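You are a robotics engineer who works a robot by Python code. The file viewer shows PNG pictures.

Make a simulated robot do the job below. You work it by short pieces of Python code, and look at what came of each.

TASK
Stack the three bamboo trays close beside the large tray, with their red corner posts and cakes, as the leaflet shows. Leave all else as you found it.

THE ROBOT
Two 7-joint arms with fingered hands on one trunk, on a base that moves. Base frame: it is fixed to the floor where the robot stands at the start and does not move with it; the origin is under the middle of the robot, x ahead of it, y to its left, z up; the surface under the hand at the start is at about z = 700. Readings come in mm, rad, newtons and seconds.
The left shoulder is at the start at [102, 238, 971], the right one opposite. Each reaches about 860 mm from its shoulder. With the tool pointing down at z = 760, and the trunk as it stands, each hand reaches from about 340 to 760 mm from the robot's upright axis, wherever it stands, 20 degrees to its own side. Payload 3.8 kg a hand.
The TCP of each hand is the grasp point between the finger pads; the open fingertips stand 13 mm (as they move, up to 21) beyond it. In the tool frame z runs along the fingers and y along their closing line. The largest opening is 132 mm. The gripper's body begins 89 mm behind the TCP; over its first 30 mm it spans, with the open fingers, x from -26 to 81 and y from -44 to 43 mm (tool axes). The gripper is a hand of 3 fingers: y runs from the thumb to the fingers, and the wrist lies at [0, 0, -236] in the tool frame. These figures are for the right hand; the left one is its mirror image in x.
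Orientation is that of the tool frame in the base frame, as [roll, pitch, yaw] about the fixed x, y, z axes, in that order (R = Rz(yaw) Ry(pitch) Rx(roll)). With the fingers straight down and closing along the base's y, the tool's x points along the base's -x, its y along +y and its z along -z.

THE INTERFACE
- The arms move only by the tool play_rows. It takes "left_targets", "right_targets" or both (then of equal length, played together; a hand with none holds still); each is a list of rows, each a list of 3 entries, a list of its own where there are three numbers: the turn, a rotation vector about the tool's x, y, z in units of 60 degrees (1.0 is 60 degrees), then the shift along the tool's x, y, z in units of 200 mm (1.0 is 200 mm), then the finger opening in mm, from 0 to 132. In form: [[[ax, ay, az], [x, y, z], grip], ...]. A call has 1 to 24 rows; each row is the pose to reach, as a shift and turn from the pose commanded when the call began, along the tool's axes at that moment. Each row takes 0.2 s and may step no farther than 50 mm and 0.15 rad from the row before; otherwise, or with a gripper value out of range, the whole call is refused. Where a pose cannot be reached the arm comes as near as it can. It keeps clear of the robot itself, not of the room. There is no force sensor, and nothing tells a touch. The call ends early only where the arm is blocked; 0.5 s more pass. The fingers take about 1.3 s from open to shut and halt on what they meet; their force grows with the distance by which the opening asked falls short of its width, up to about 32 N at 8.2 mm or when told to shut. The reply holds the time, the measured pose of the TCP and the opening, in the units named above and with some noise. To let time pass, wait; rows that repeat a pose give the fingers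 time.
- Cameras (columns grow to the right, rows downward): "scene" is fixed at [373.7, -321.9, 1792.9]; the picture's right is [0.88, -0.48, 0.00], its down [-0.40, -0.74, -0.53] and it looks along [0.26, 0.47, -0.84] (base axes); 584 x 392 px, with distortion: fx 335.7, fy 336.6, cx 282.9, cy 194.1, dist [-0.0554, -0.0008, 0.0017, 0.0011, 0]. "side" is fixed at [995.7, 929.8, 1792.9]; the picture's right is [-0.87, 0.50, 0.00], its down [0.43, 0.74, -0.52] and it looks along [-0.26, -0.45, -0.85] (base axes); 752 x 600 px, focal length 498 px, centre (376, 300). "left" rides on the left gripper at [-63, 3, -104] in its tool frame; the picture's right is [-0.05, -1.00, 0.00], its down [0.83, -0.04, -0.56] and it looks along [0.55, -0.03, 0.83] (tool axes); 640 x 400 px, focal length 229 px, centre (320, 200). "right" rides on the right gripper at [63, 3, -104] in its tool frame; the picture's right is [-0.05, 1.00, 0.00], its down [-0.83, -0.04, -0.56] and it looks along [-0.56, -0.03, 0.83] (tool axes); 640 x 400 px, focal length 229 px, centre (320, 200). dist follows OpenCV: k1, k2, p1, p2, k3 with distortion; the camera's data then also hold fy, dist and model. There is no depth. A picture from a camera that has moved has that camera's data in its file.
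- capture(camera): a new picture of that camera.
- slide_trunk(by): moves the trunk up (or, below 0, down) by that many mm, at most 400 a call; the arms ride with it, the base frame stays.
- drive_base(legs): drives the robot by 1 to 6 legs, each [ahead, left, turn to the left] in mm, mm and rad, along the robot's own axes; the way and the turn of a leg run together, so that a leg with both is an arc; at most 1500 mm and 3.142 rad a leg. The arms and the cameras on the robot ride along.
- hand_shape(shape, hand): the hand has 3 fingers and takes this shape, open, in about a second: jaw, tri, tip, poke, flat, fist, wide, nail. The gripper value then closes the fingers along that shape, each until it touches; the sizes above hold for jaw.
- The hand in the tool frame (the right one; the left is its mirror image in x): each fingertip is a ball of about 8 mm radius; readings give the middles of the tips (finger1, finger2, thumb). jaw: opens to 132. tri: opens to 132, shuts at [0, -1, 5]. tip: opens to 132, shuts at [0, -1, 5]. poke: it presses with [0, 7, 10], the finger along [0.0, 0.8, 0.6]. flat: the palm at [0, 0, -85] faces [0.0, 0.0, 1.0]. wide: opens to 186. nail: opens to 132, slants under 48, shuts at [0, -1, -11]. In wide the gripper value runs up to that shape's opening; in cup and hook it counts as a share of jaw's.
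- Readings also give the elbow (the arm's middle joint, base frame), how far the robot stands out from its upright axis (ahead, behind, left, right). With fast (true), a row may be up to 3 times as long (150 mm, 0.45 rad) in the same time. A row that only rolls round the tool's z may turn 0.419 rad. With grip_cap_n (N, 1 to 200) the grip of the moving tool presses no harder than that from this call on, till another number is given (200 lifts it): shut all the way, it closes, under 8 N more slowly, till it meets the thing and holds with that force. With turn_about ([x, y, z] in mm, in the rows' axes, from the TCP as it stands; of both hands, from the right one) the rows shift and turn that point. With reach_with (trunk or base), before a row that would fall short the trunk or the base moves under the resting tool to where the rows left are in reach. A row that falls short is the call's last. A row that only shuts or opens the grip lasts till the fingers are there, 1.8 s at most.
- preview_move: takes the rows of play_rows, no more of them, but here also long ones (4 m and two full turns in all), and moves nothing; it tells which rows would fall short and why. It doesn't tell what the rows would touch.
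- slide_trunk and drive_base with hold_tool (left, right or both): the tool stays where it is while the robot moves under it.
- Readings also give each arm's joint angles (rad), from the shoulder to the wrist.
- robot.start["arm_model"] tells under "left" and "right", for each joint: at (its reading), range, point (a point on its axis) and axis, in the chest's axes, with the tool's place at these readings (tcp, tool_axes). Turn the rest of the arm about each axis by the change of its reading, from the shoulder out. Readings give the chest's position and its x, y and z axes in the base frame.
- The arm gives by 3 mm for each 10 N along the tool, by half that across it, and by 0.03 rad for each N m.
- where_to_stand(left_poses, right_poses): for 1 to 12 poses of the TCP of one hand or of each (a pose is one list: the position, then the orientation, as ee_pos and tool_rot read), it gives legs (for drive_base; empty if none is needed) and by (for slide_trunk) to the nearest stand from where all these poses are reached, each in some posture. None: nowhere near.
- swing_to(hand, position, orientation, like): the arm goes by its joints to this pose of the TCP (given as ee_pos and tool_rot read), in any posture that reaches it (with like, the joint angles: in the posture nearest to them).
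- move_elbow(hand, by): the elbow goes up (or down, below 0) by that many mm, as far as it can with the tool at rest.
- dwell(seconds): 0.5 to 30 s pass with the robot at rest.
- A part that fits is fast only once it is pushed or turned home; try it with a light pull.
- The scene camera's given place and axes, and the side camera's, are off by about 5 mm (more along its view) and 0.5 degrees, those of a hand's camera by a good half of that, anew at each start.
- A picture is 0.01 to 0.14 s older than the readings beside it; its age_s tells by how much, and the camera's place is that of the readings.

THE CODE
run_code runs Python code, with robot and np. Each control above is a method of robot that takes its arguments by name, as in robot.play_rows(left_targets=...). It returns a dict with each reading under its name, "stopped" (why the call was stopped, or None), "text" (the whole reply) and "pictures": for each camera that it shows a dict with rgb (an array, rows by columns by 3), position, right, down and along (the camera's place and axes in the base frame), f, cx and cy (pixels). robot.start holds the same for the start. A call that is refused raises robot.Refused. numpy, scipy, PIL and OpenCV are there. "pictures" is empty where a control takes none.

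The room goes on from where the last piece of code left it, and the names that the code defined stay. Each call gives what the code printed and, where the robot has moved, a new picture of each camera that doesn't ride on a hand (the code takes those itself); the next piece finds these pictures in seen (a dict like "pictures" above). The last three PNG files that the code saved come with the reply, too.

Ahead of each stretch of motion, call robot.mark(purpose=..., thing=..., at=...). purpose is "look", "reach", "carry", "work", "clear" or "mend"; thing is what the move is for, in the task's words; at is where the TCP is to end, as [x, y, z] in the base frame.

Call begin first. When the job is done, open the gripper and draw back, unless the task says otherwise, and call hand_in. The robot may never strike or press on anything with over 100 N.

Request:
begin()

```text
The code runs in /workdir/runs/start0.
time: 0.0
left_ee_pos: [422.1, 362.2, 931.7]
left_tool_rot: [-3.141, 0.001, 3.141]
left_grip_width: 132.0
left_shape: jaw
left_fingertips: [[-12.9, 73.8, 5.3], [11.9, 74.0, 4.6], [-0.1, -75.1, 4.3]]
left_joint angles: [1.466, 1.71, -0.279, 1.958, -1.203, 2.011, -0.766]
left_elbow: [213.7, 537.0, 1033.2]
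right_ee_pos: [549.6, -107.2, 888.3]
right_tool_rot: [3.142, 0.0, 3.142]
right_grip_width: 132.0
right_shape: jaw
right_fingertips: [[11.3, 73.6, 5.1], [-12.1, 74.4, 5.5], [0.2, -75.4, 3.8]]
right_joint angles: [2.042, 0.871, -0.848, 1.557, -1.56, 2.009, 2.717]
right_elbow: [413.7, -339.8, 1000.7]
trunk travel left (down, up): [-275.0, 207.0]
robot x, y, heading: [-1.6, -4.8, 0.004]
stands out: [598.0, 294.0, 602.0, 416.0]
chest position: [59.7, -0.3, 978.5]
chest axes: [[0.8296, 0.0, -0.5584], [0.0, 1.0, 0.0], [0.5584, 0.0, 0.8296]]
at 0 s; pictures: scene, side
```

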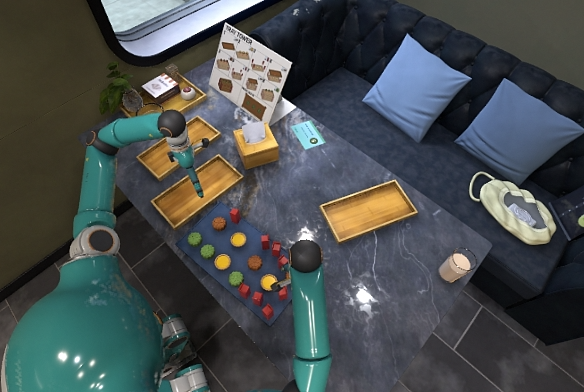

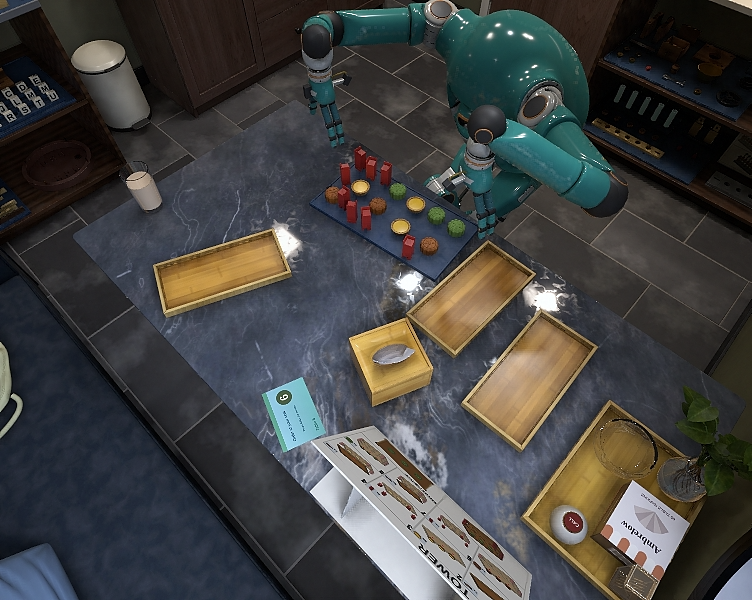

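```python
from PIL import Image
import os
print(os.getcwd())
print(robot.start.keys())
pics = robot.start['pictures']
for k,v in pics.items():
    print(k, {a:(b if a!='rgb' else b.shape) for a,b in v.items()})
def save(p,name,crop=None,scale=1):
    im=Image.fromarray(p['rgb'] if isinstance(p,dict) else p)
    if crop: im=im.crop(crop)
    if scale!=1: im=im.resize((int(im.width*scale),int(im.height*scale)),Image.LANCZOS)
    im.save(name)
L=robot.capture(camera='left'); R=robot.capture(camera='right')
print(L.keys())
save(L['pictures']['left'],'l.png',scale=2); save(R['pictures']['right'],'r.png',scale=2)
save(pics['scene'],'s.png',crop=(190,10,310,135),scale=8)
print(robot.start['arm_model'])
```

```text
/workdir/runs/start0
dict_keys(['stopped', 'text', 'time', 'left_ee_pos', 'left_tool_rot', 'left_grip_width', 'left_shape', 'left_fingertips', 'left_joint angles', 'left_elbow', 'right_ee_pos', 'right_tool_rot', 'right_grip_width', 'right_shape', 'right_fingertips', 'right_joint angles', 'right_elbow', 'trunk travel left (down, up)', 'robot x, y, heading', 'stands out', 'chest position', 'chest axes', 'pictures', 'arm_model'])
scene {'position': array([ 373.7, -321.9, 1792.9]), 'right': array([ 0.8777, -0.4791,  0.    ]), 'down': array([-0.4049, -0.7417, -0.5347]), 'along': array([ 0.2562,  0.4693, -0.845 ]), 'f': 335.7, 'cx': 282.9, 'cy': 194.1, 'fy': 336.6, 'dist': array([-0.0554, -0.0008,  0.0017,  0.0011,  0.    ]), 'model': 'radial', 'age_s': 0.054, 'rgb': (392, 584, 3)}
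right {'position': array([ 487.9, -103.3,  990.9]), 'right': array([0.0532, 0.9986, 0.    ]), 'down': array([ 0.8297, -0.0443,  0.5564]), 'along': array([ 0.5556, -0.0296, -0.831 ]), 'f': 229.2, 'cx': 320.0, 'cy': 200.0, 'age_s': 0.032, 'rgb': (400, 640, 3)}
left {'position': array([ 484.2,  365.7, 1036.8]), 'right': array([ 5.270e-02, -9.986e-01, -5.000e-04]), 'down': array([-0.8307, -0.0442,  0.5551]), 'along': array([-0.5544, -0.0288, -0.8318]), 'f': 229.2, 'cx': 320.0, 'cy': 200.0, 'age_s': 0.051, 'rgb': (400, 640, 3)}
side {'position': array([ 995.7,  929.8, 1792.9]), 'right': array([-0.8651,  0.5016,  0.    ]), 'down': array([ 0.4274,  0.7372, -0.5233]), 'along': array([-0.2625, -0.4527, -0.8521]), 'f': 497.7, 'cx': 376.0, 'cy': 300.0, 'age_s': 0.032, 'rgb': (600, 752, 3)}
dict_keys(['stopped', 'text', 'taken', 'pictures'])
{'left': {'at': [1.46625, 1.71007, -0.27995, 1.95913, -1.2034, 2.00992, -0.7669], 'range': [[-1.15192, 2.96706], [-0.40143, 2.56563], [-2.56563, 2.56563], [0.03491, 2.51327], [-2.86234, 2.86234], [-2.00713, 2.00713], [-3.00197, 3.00197]], 'point': [[20.0, 173.9, 0.0], [40.3, 237.5, 17.5], [55.7, 329.2, 44.1], [102.6, 533.8, 132.2], [138.1, 494.1, 216.5], [195.5, 362.2, 358.9], [226.2, 362.2, 313.2]], 'axis': [[0.0, -0.9553, -0.2955], [0.1043, -0.2939, 0.9501], [-0.1592, -0.948, -0.2758], [0.9147, -0.0365, -0.4025], [-0.2836, 0.6517, -0.7035], [0.5974, 0.6939, 0.402], [-0.5585, 0.0002, 0.8295]], 'slides': [False, False, False, False, False, False, False], 'tcp': [327.5, 362.2, 162.8], 'tool_axes': [[-0.8295, 0.0, -0.5585], [0.0001, 1.0, -0.0001], [0.5585, -0.0002, -0.8295]]}, 'right': {'at': [2.04134, 0.87162, -0.84771, 1.55648, -1.56032, 2.00887, 2.71713], 'range': [[-1.15192, 2.96706], [-0.40143, 2.56563], [-2.56563, 2.56563], [0.03491, 2.51327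], [-2.86234, 2.86234], [-2.00713, 2.00713], [-3.00197, 3.00197]], 'point': [[20.0, -173.9, 0.0], [38.2, -234.2, 28.3], [110.7, -273.2, 79.0], [281.7, -339.8, 213.7], [310.7, -273.6, 282.3], [325.3, -106.6, 395.7], [356.1, -106.6, 350.1]], 'axis': [[0.0, -0.9553, 0.2955], [0.4534, -0.2634, -0.8515], [0.7496, -0.4041, 0.5242], [-0.659, -0.3821, 0.6478], [0.0722, 0.8252, 0.5602], [-0.7556, 0.4119, -0.5094], [0.5589, -0.0001, -0.8292]], 'slides': [False, False, False, False, False, False, False], 'tcp': [457.4, -106.6, 199.7], 'tool_axes': [[-0.8292, 0.0, -0.5589], [0.0, 1.0, -0.0001], [0.5589, -0.0001, -0.8292]]}}
at 0 s; pictures: l.png, r.png, s.png
```

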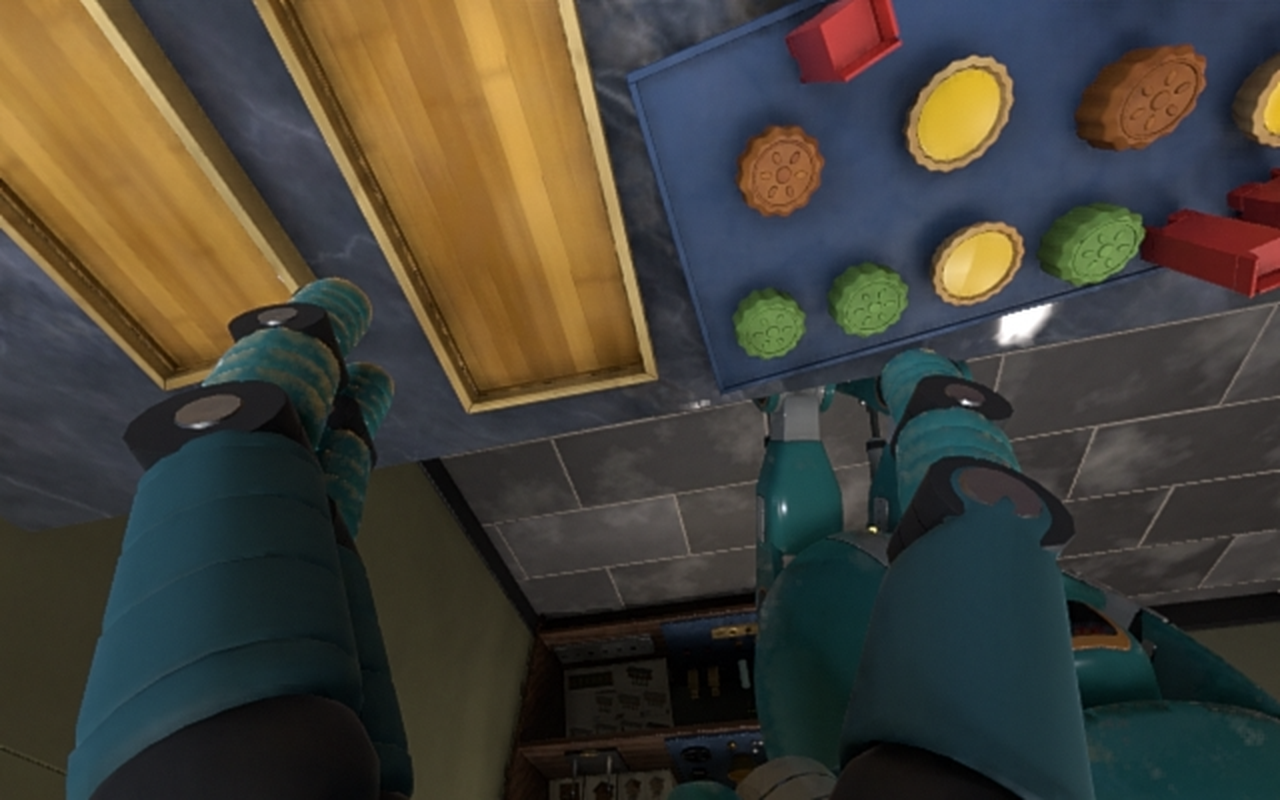

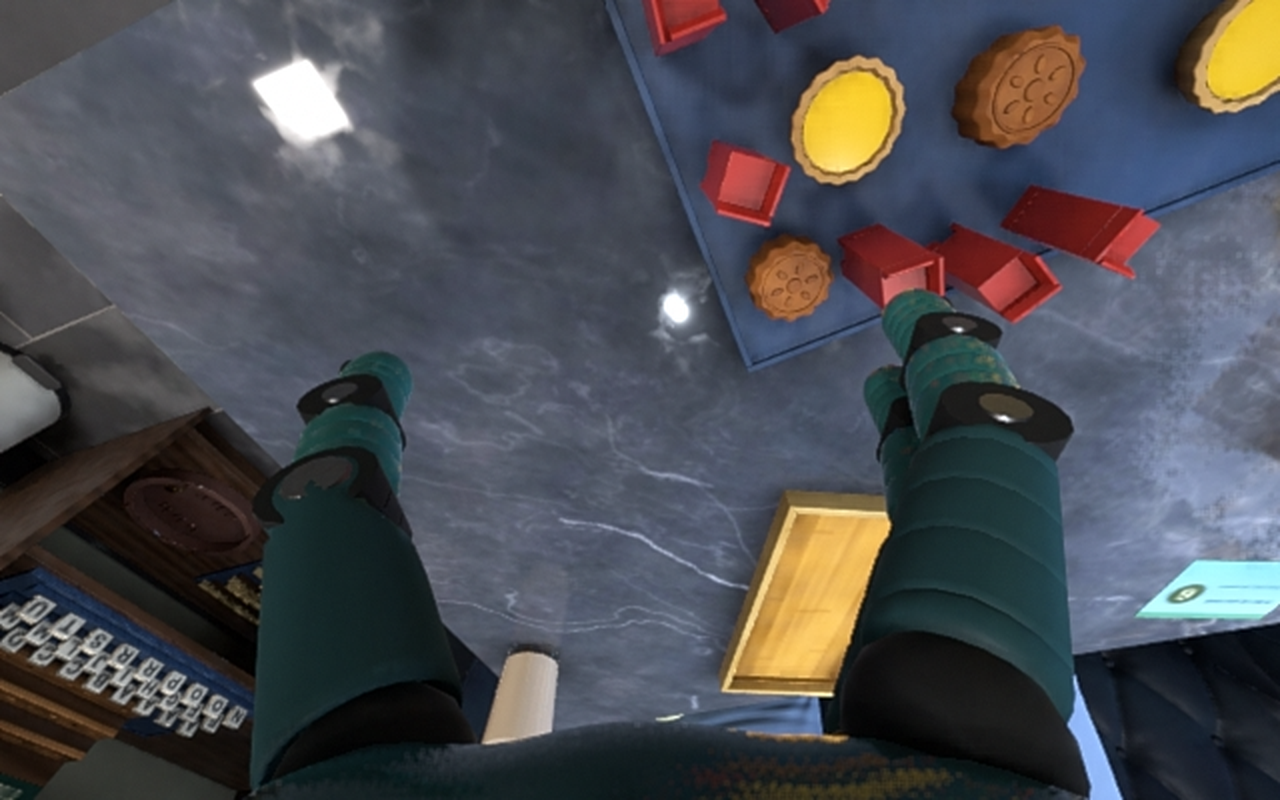

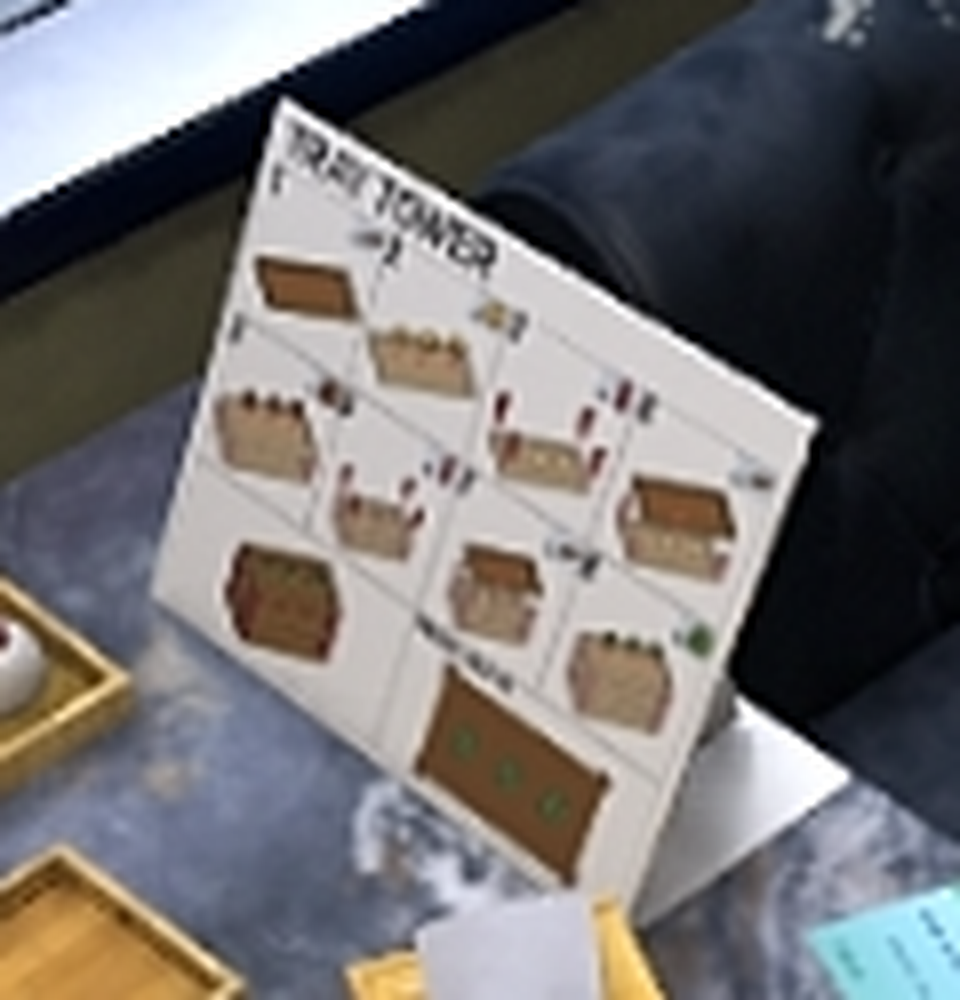

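```python
import cv2
from scipy.spatial.transform import Rotation as Rot
def ray(p,uv):
    uv=np.array(uv,float).reshape(-1,2)
    fx=p['f']; fy=p.get('fy',fx)
    if 'dist' in p and p['dist'] is not None:
        K=np.array([[fx,0,p['cx']],[0,fy,p['cy']],[0,0,1]])
        xy=cv2.undistortPoints(uv.reshape(-1,1,2),K,np.array(p['dist'],float)).reshape(-1,2)
    else:
        xy=(uv-[p['cx'],p['cy']])/[fx,fy]
    d=xy[:,:1]*p['right']+xy[:,1:]*p['down']+p['along']
    return d/np.linalg.norm(d,axis=1,keepdims=True)
def onz(p,uv,z):
    d=ray(p,uv); o=np.array(p['position'])
    t=(z-o[2])/d[:,2]
    return o+d*t[:,None]
def proj(p,X):
    X=np.array(X,float).reshape(-1,3)-p['position']
    c=np.stack([X@p['right'],X@p['down'],X@p['along']],1)
    fx=p['f']; fy=p.get('fy',fx)
    x=c[:,0]/c[:,2]; y=c[:,1]/c[:,2]
    if 'dist' in p and p['dist'] is not None:
        k1,k2,p1,p2,k3=p['dist']; r2=x*x+y*y; s=1+k1*r2+k2*r2*r2+k3*r2**3
        x,y=x*s+2*p1*x*y+p2*(r2+2*x*x), y*s+p1*(r2+2*y*y)+2*p2*x*y
    return np.stack([x*fx+p['cx'],y*fy+p['cy']],1)
def tri(obs):
    A=np.zeros((3,3));b=np.zeros(3);Ls=[]
    for p,uv in obs:
        d=ray(p,uv)[0];o=np.array(p['position']);M=np.eye(3)-np.outer(d,d);A+=M;b+=M@o;Ls.append((M,o))
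    X=np.linalg.solve(A,b)
    return X,[round(float(np.linalg.norm(M@(X-o))),1) for M,o in Ls]
def ortho(p,z,xr,yr,res=1.0):
    # picture: up = +x, left = +y
    xs=np.arange(xr[1],xr[0],-res); ys=np.arange(yr[1],yr[0],-res)
    Xg,Yg=np.meshgrid(xs,ys,indexing='ij')
    P=np.stack([Xg.ravel(),Yg.ravel(),np.full(Xg.size,z)],1)
    uv=proj(p,P).astype(np.float32)
    behind=((P-p['position'])@p['along'])<1
    uv[behind]=-10
    return cv2.remap(p['rgb'],uv[:,0].reshape(Xg.shape),uv[:,1].reshape(Xg.shape),cv2.INTER_CUBIC)
def grid(im,xr,yr,res,step=100):
    im=im.copy()
    for x in range(int(np.ceil(xr[0]/step)*step),int(xr[1])+1,step):
        r=int(round((xr[1]-x)/res)); cv2.line(im,(0,r),(im.shape[1],r),(255,255,255),1); cv2.putText(im,str(x),(2,r-2),0,0.45,(255,255,0),1)
    for y in range(int(np.ceil(yr[0]/step)*step),int(yr[1])+1,step):
        c=int(round((yr[1]-y)/res)); cv2.line(im,(c,0),(c,im.shape[0]),(255,255,255),1); cv2.putText(im,str(y),(c+2,12),0,0.45,(255,255,0),1)
    return im
def avgcap(cam,n=8):
    ps=[robot.capture(camera=cam)['pictures'][cam] for i in range(n)]
    p=dict(ps[-1]); p['rgb']=np.mean([q['rgb'].astype(float) for q in ps],0).round().astype(np.uint8)
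    for k in ['position','right','down','along']:
        p[k]=np.mean([q[k] for q in ps],0)
    return p
S0=avgcap('scene'); D0=avgcap('side'); L0=avgcap('left',4); R0=avgcap('right',4)
xr=(150,1200);yr=(-500,1200)
save(grid(ortho(D0,700,xr,yr,1.2),xr,yr,1.2),'o_side.png')
save(grid(ortho(S0,700,xr,yr,1.2),xr,yr,1.2),'o_scene.png')
save(D0,'d.png',scale=2)
```

```text
at 0 s; pictures: o_side.png, o_scene.png, d.png
```

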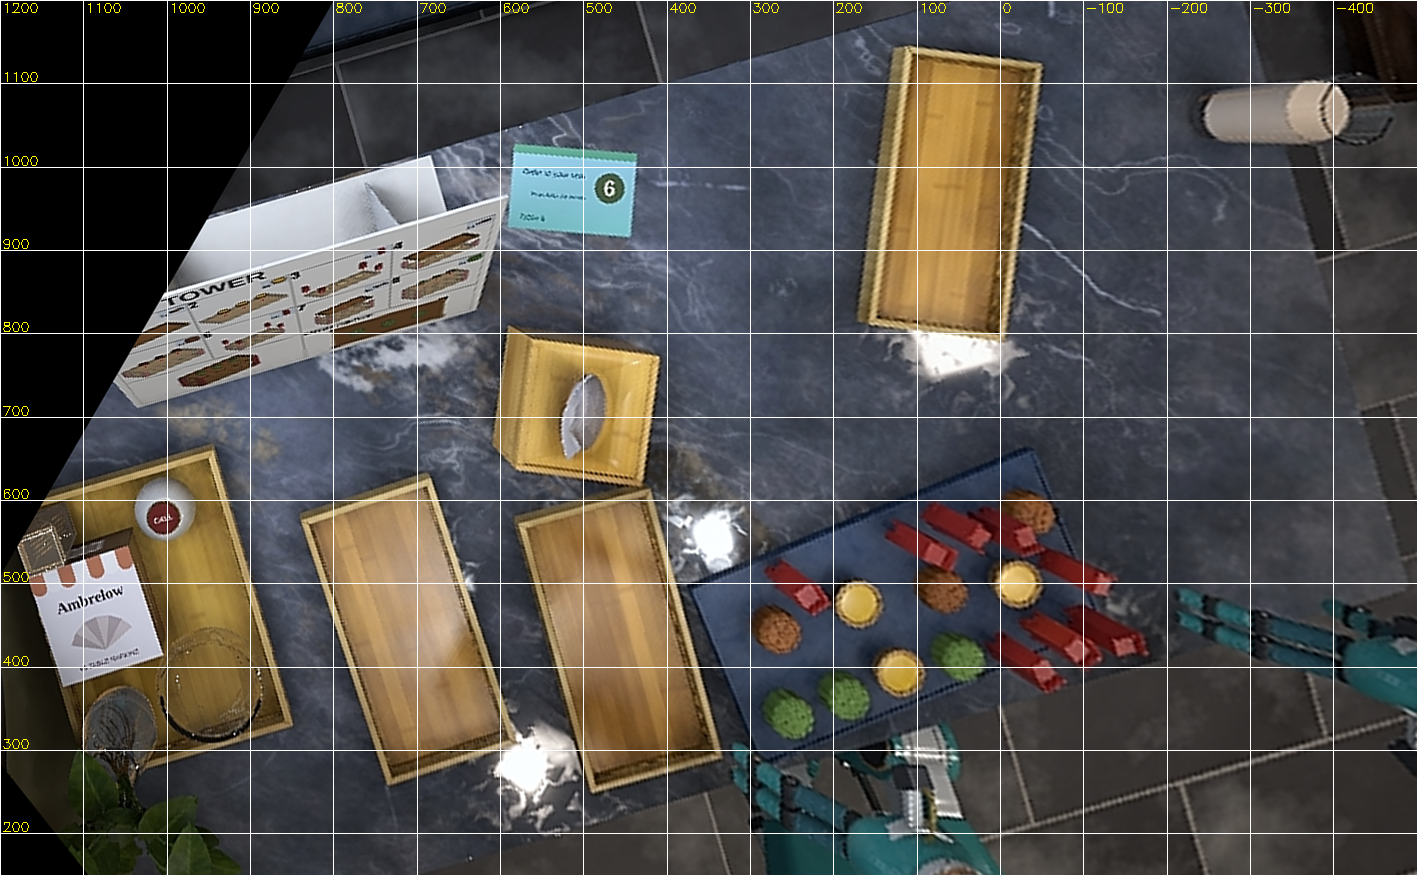

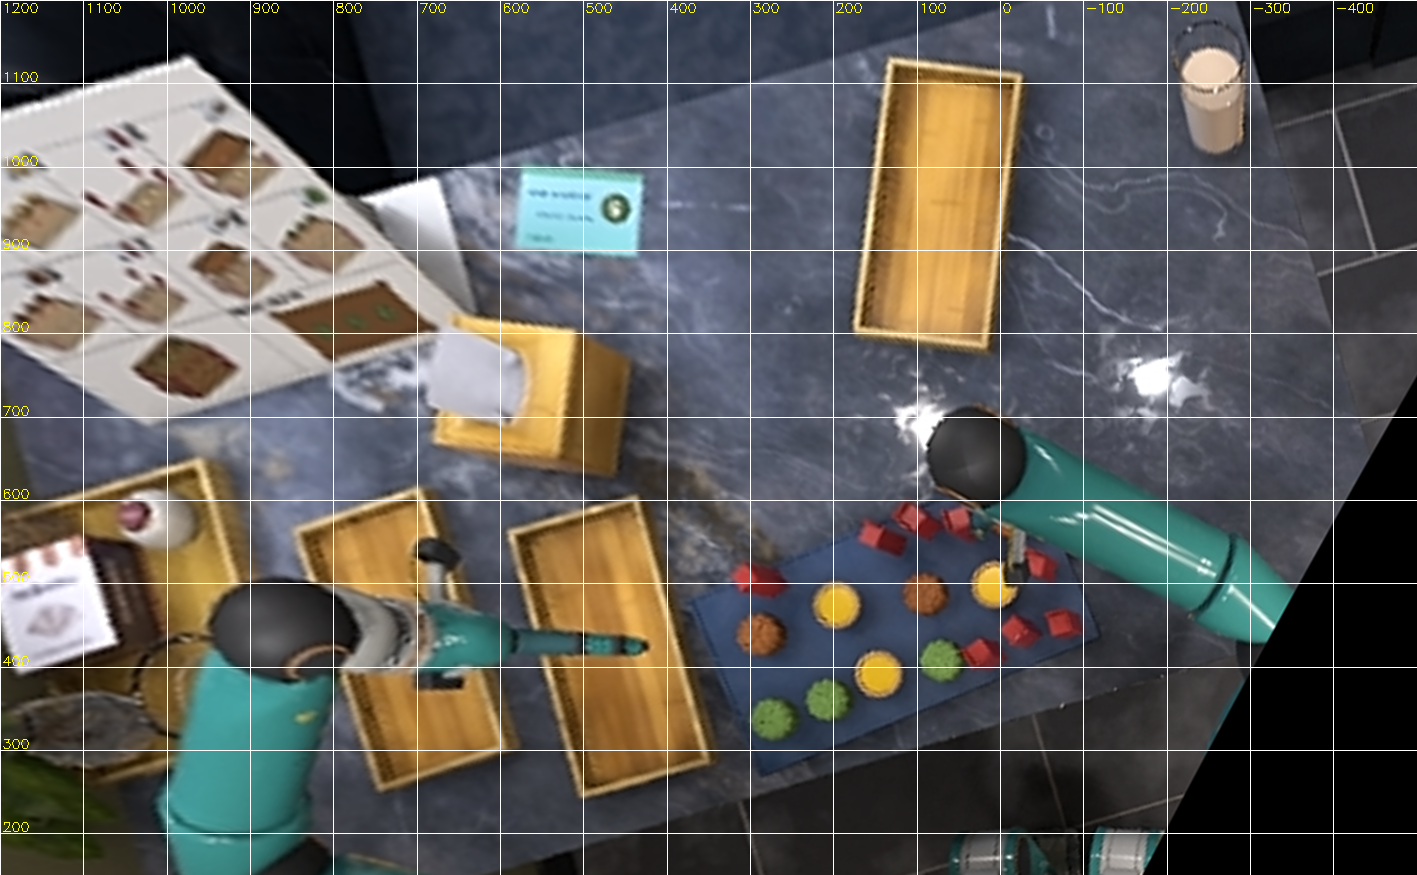

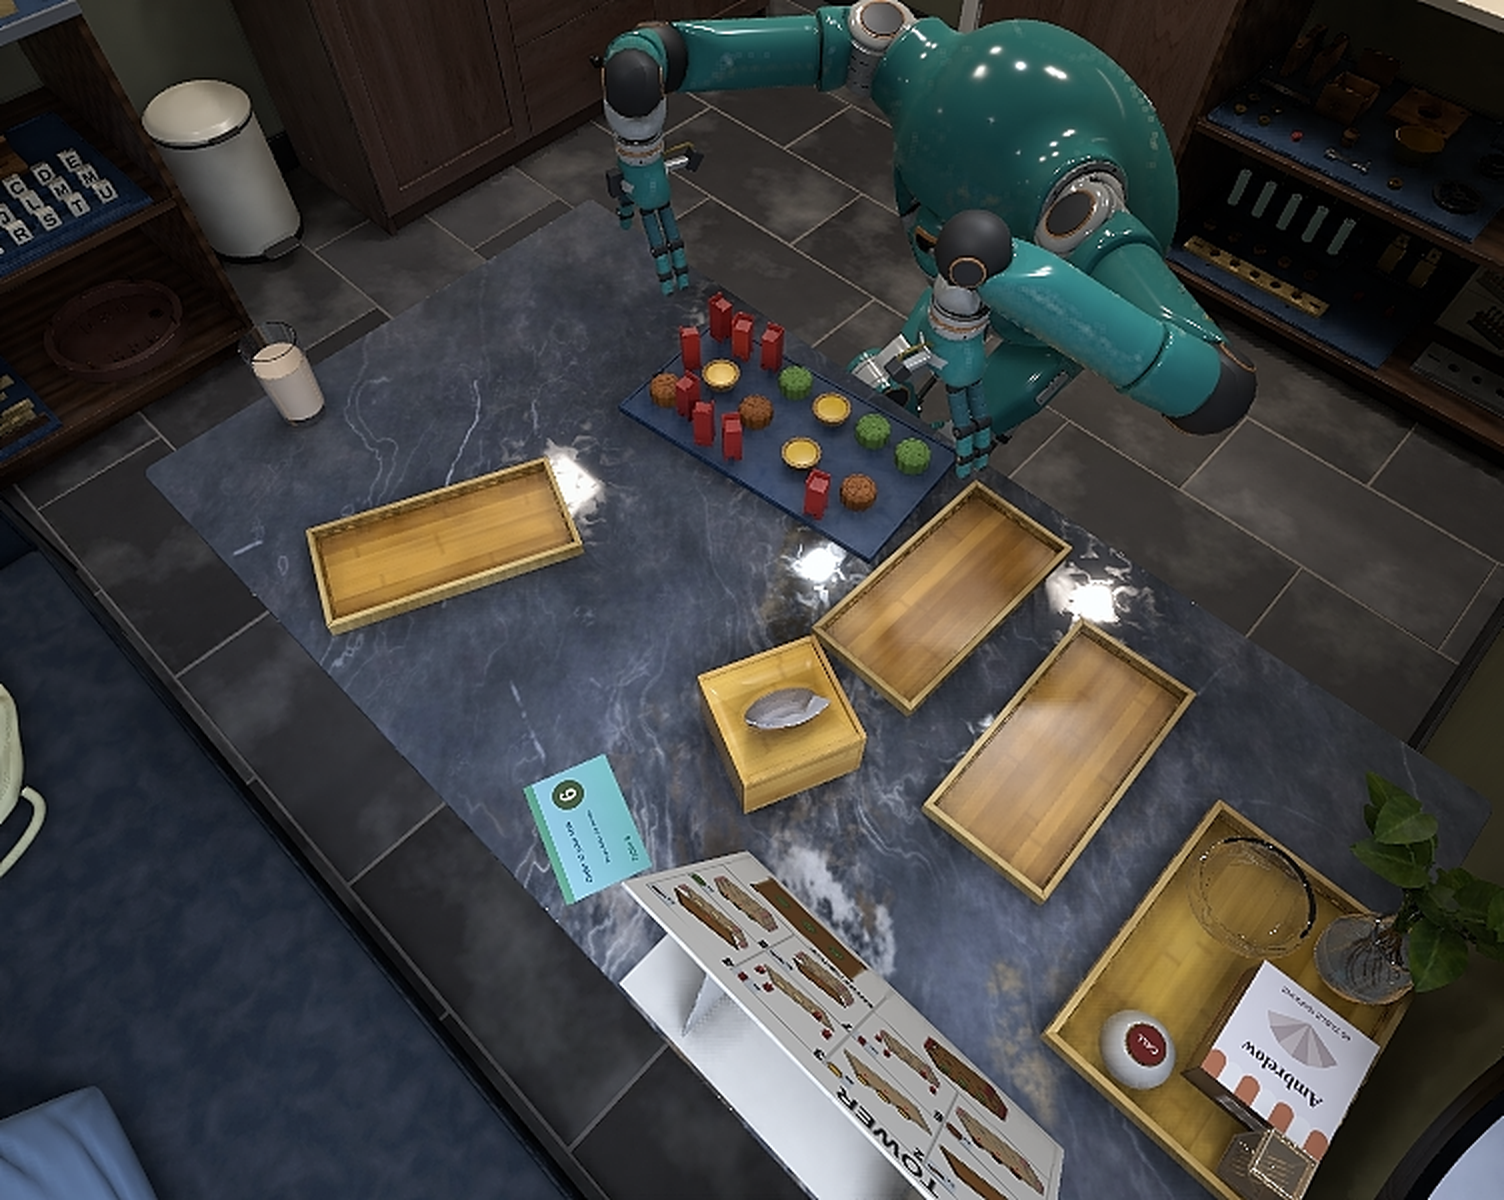

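```python
S0=avgcap('scene',16); D0=avgcap('side',16)
# leaflet corners
print('top right', tri([(S0,(190+818/8-.5,10+420/8-.5)),(D0,(622/2-.25,882/2-.25))]))
BR=onz(D0,(750/2,852/2),700)[0]; BL=onz(D0,(1064/2,1146/2),700)[0]; print(BR,BL, onz(S0,(190+153/8-.5,10+598/8-.5),700))
src=np.float32([[190+282/8-.5,10+97/8-.5],[190+818/8-.5,10+420/8-.5],[190+622/8-.5,10+945/8-.5],[190+153/8-.5,10+598/8-.5]])
W,H=1260,1080
M=cv2.getPerspectiveTransform(src,np.float32([[0,0],[W,0],[W,H],[0,H]]))
save(cv2.warpPerspective(S0['rgb'],M,(W,H),flags=cv2.INTER_LANCZOS4),'leaf_s.png')
save(D0,'leaf_d.png',crop=(300,415,545,600),scale=6)
```

```text
top right (array([965.29513029, 672.83708164, 952.55867966]), [7.5, 7.5])
[826.35687136 633.34274417 700.        ] [ 708.62677641 1034.27331282  700.        ] [[ 689.94973788 1020.81263765  700.        ]]
at 0 s; pictures: leaf_s.png, leaf_d.png
```

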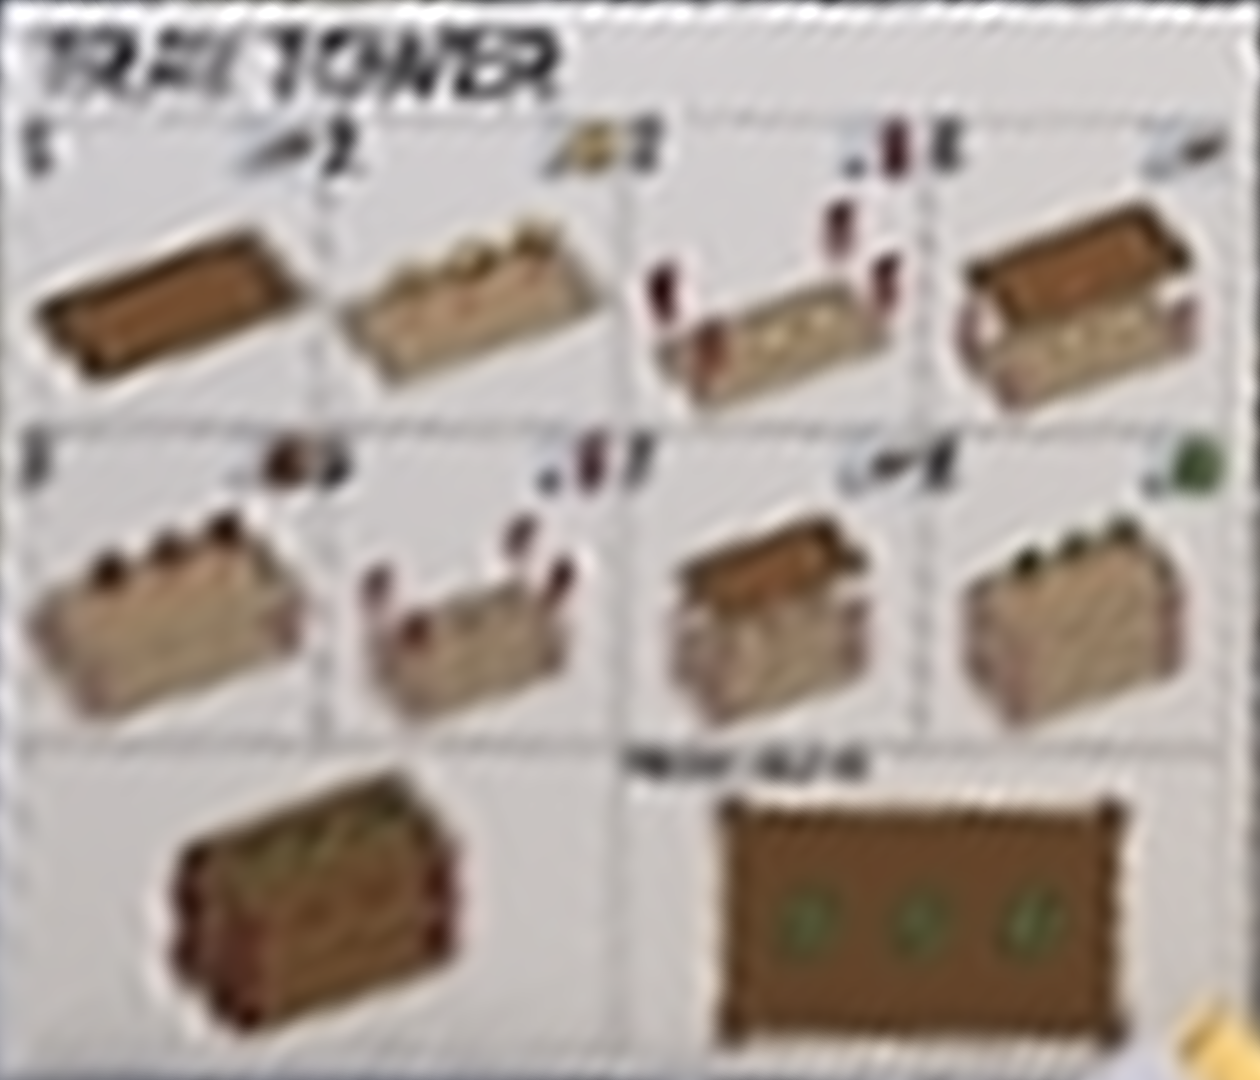

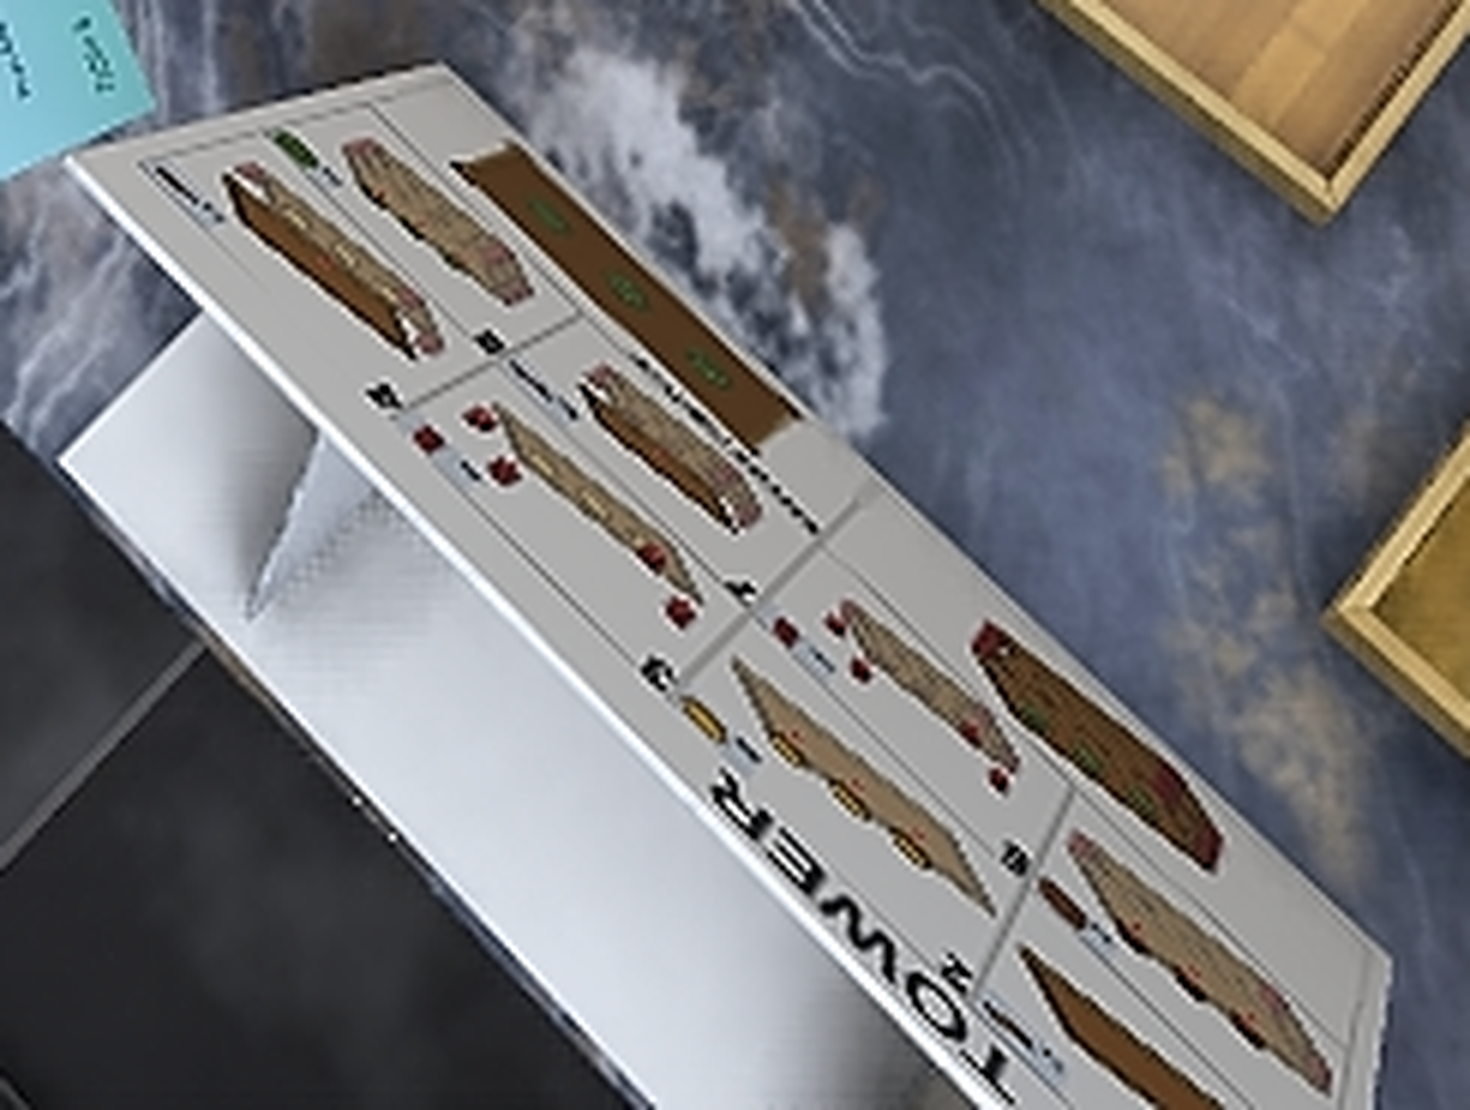

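```python
L0=avgcap('left',12); R0=avgcap('right',12)
save(R0,'r1.png',crop=(310,0,600,180),scale=5)
a=Image.fromarray(L0['rgb']).crop((380,0,470,60)).resize((720,480),Image.LANCZOS)
b=Image.fromarray(L0['rgb']).crop((550,75,640,160)).resize((720,680),Image.LANCZOS)
im=Image.new('RGB',(1440,680)); im.paste(a,(0,0)); im.paste(b,(720,0)); im.save('l1.png')
save(D0,'d1.png',crop=(300,135,490,285),scale=7)
```

```text
at 0 s; pictures: r1.png, l1.png, d1.png
```

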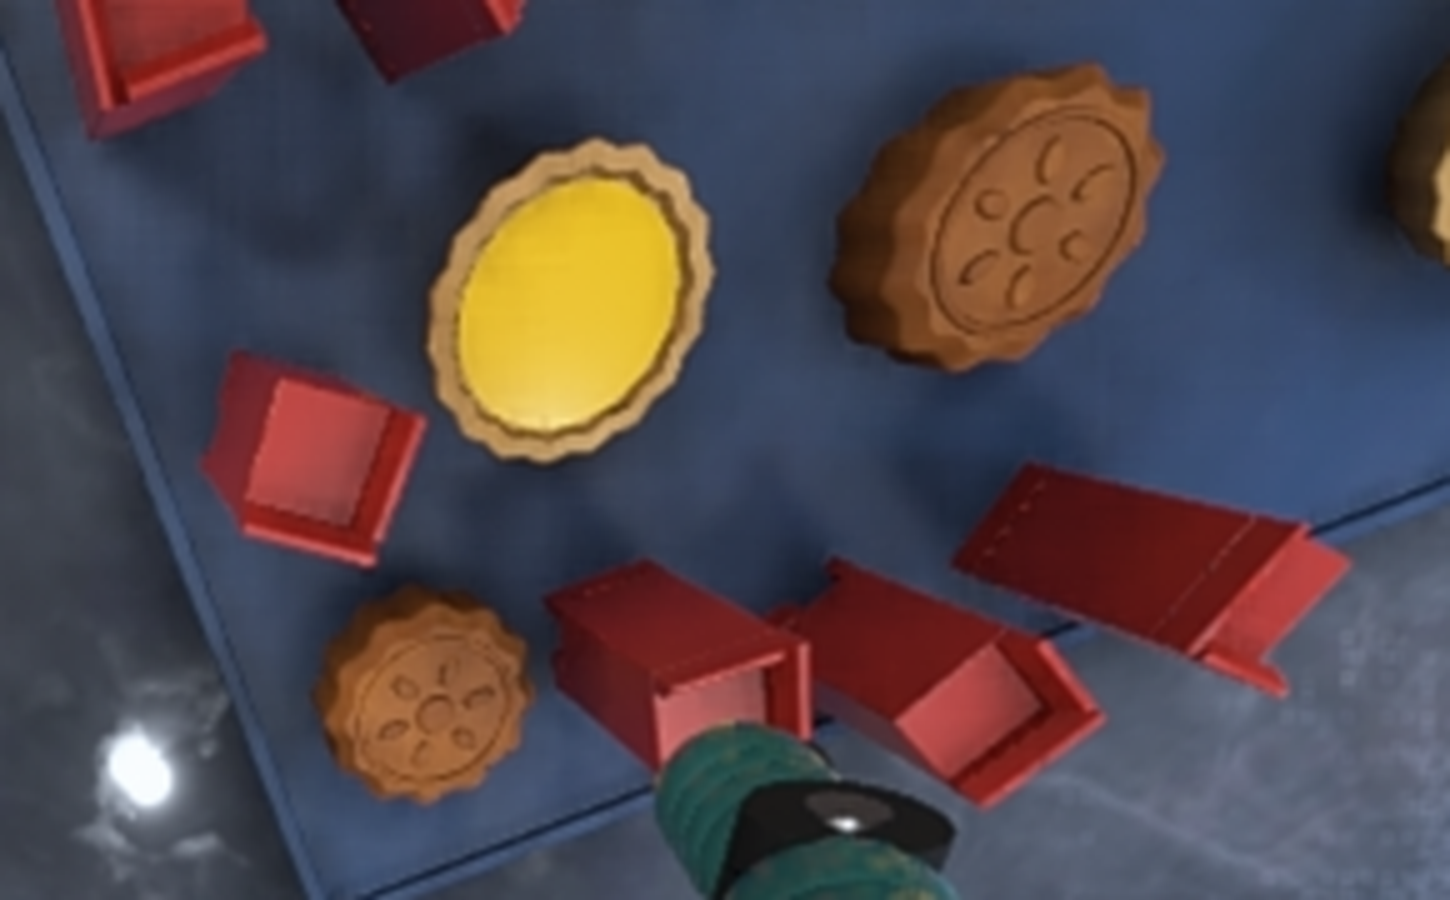

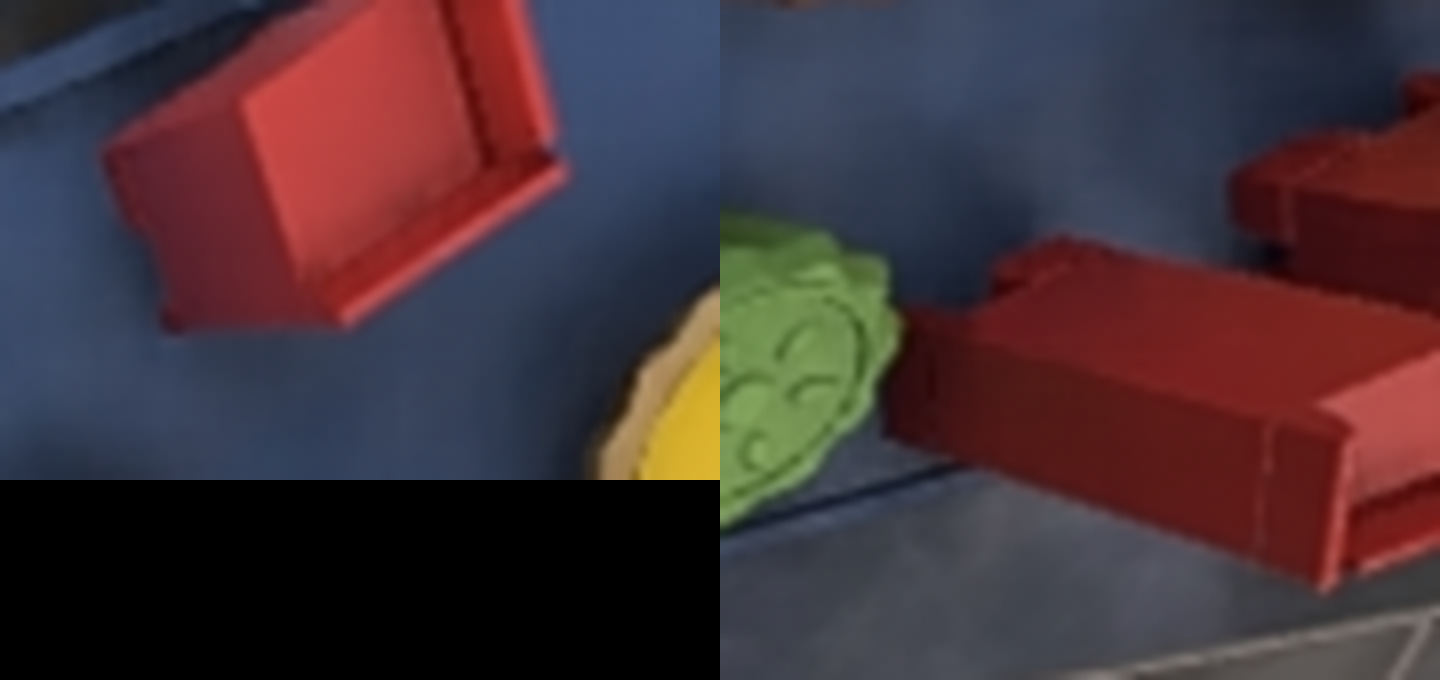

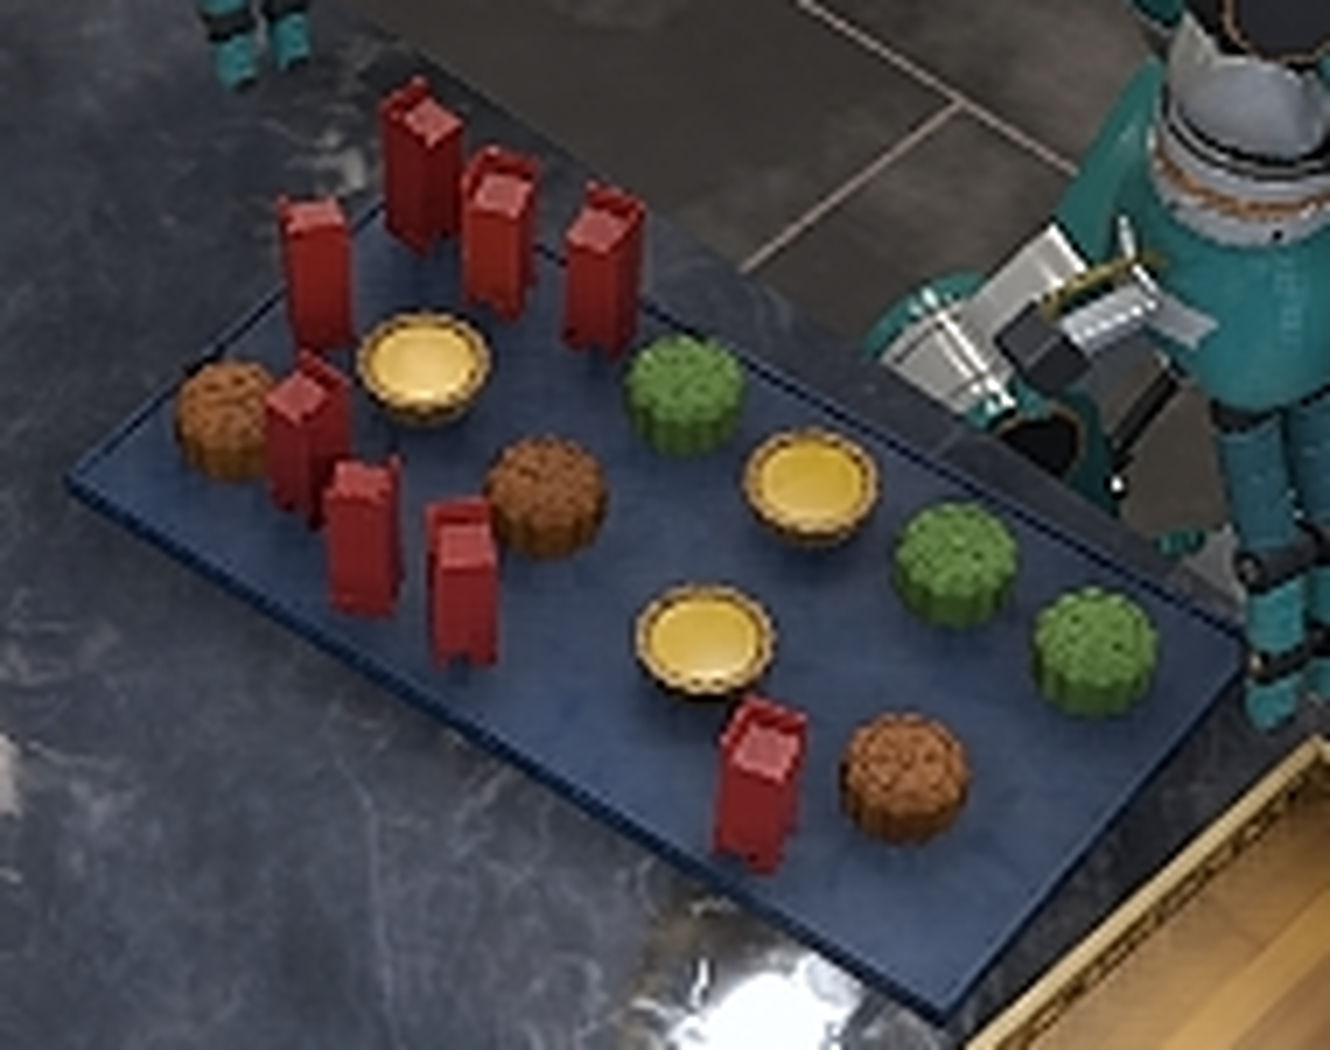

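```python
import time
save(S0,'s2.png',scale=2.6)
xr=(250,700);yr=(-160,620)
a=ortho(L0,706,xr,yr,0.55); b=ortho(R0,706,xr,yr,0.55)
save(grid(a,xr,yr,0.55,50),'oL.png'); save(grid(b,xr,yr,0.55,50),'oR.png')
```

```text
at 0 s; pictures: s2.png, oL.png, oR.png
```

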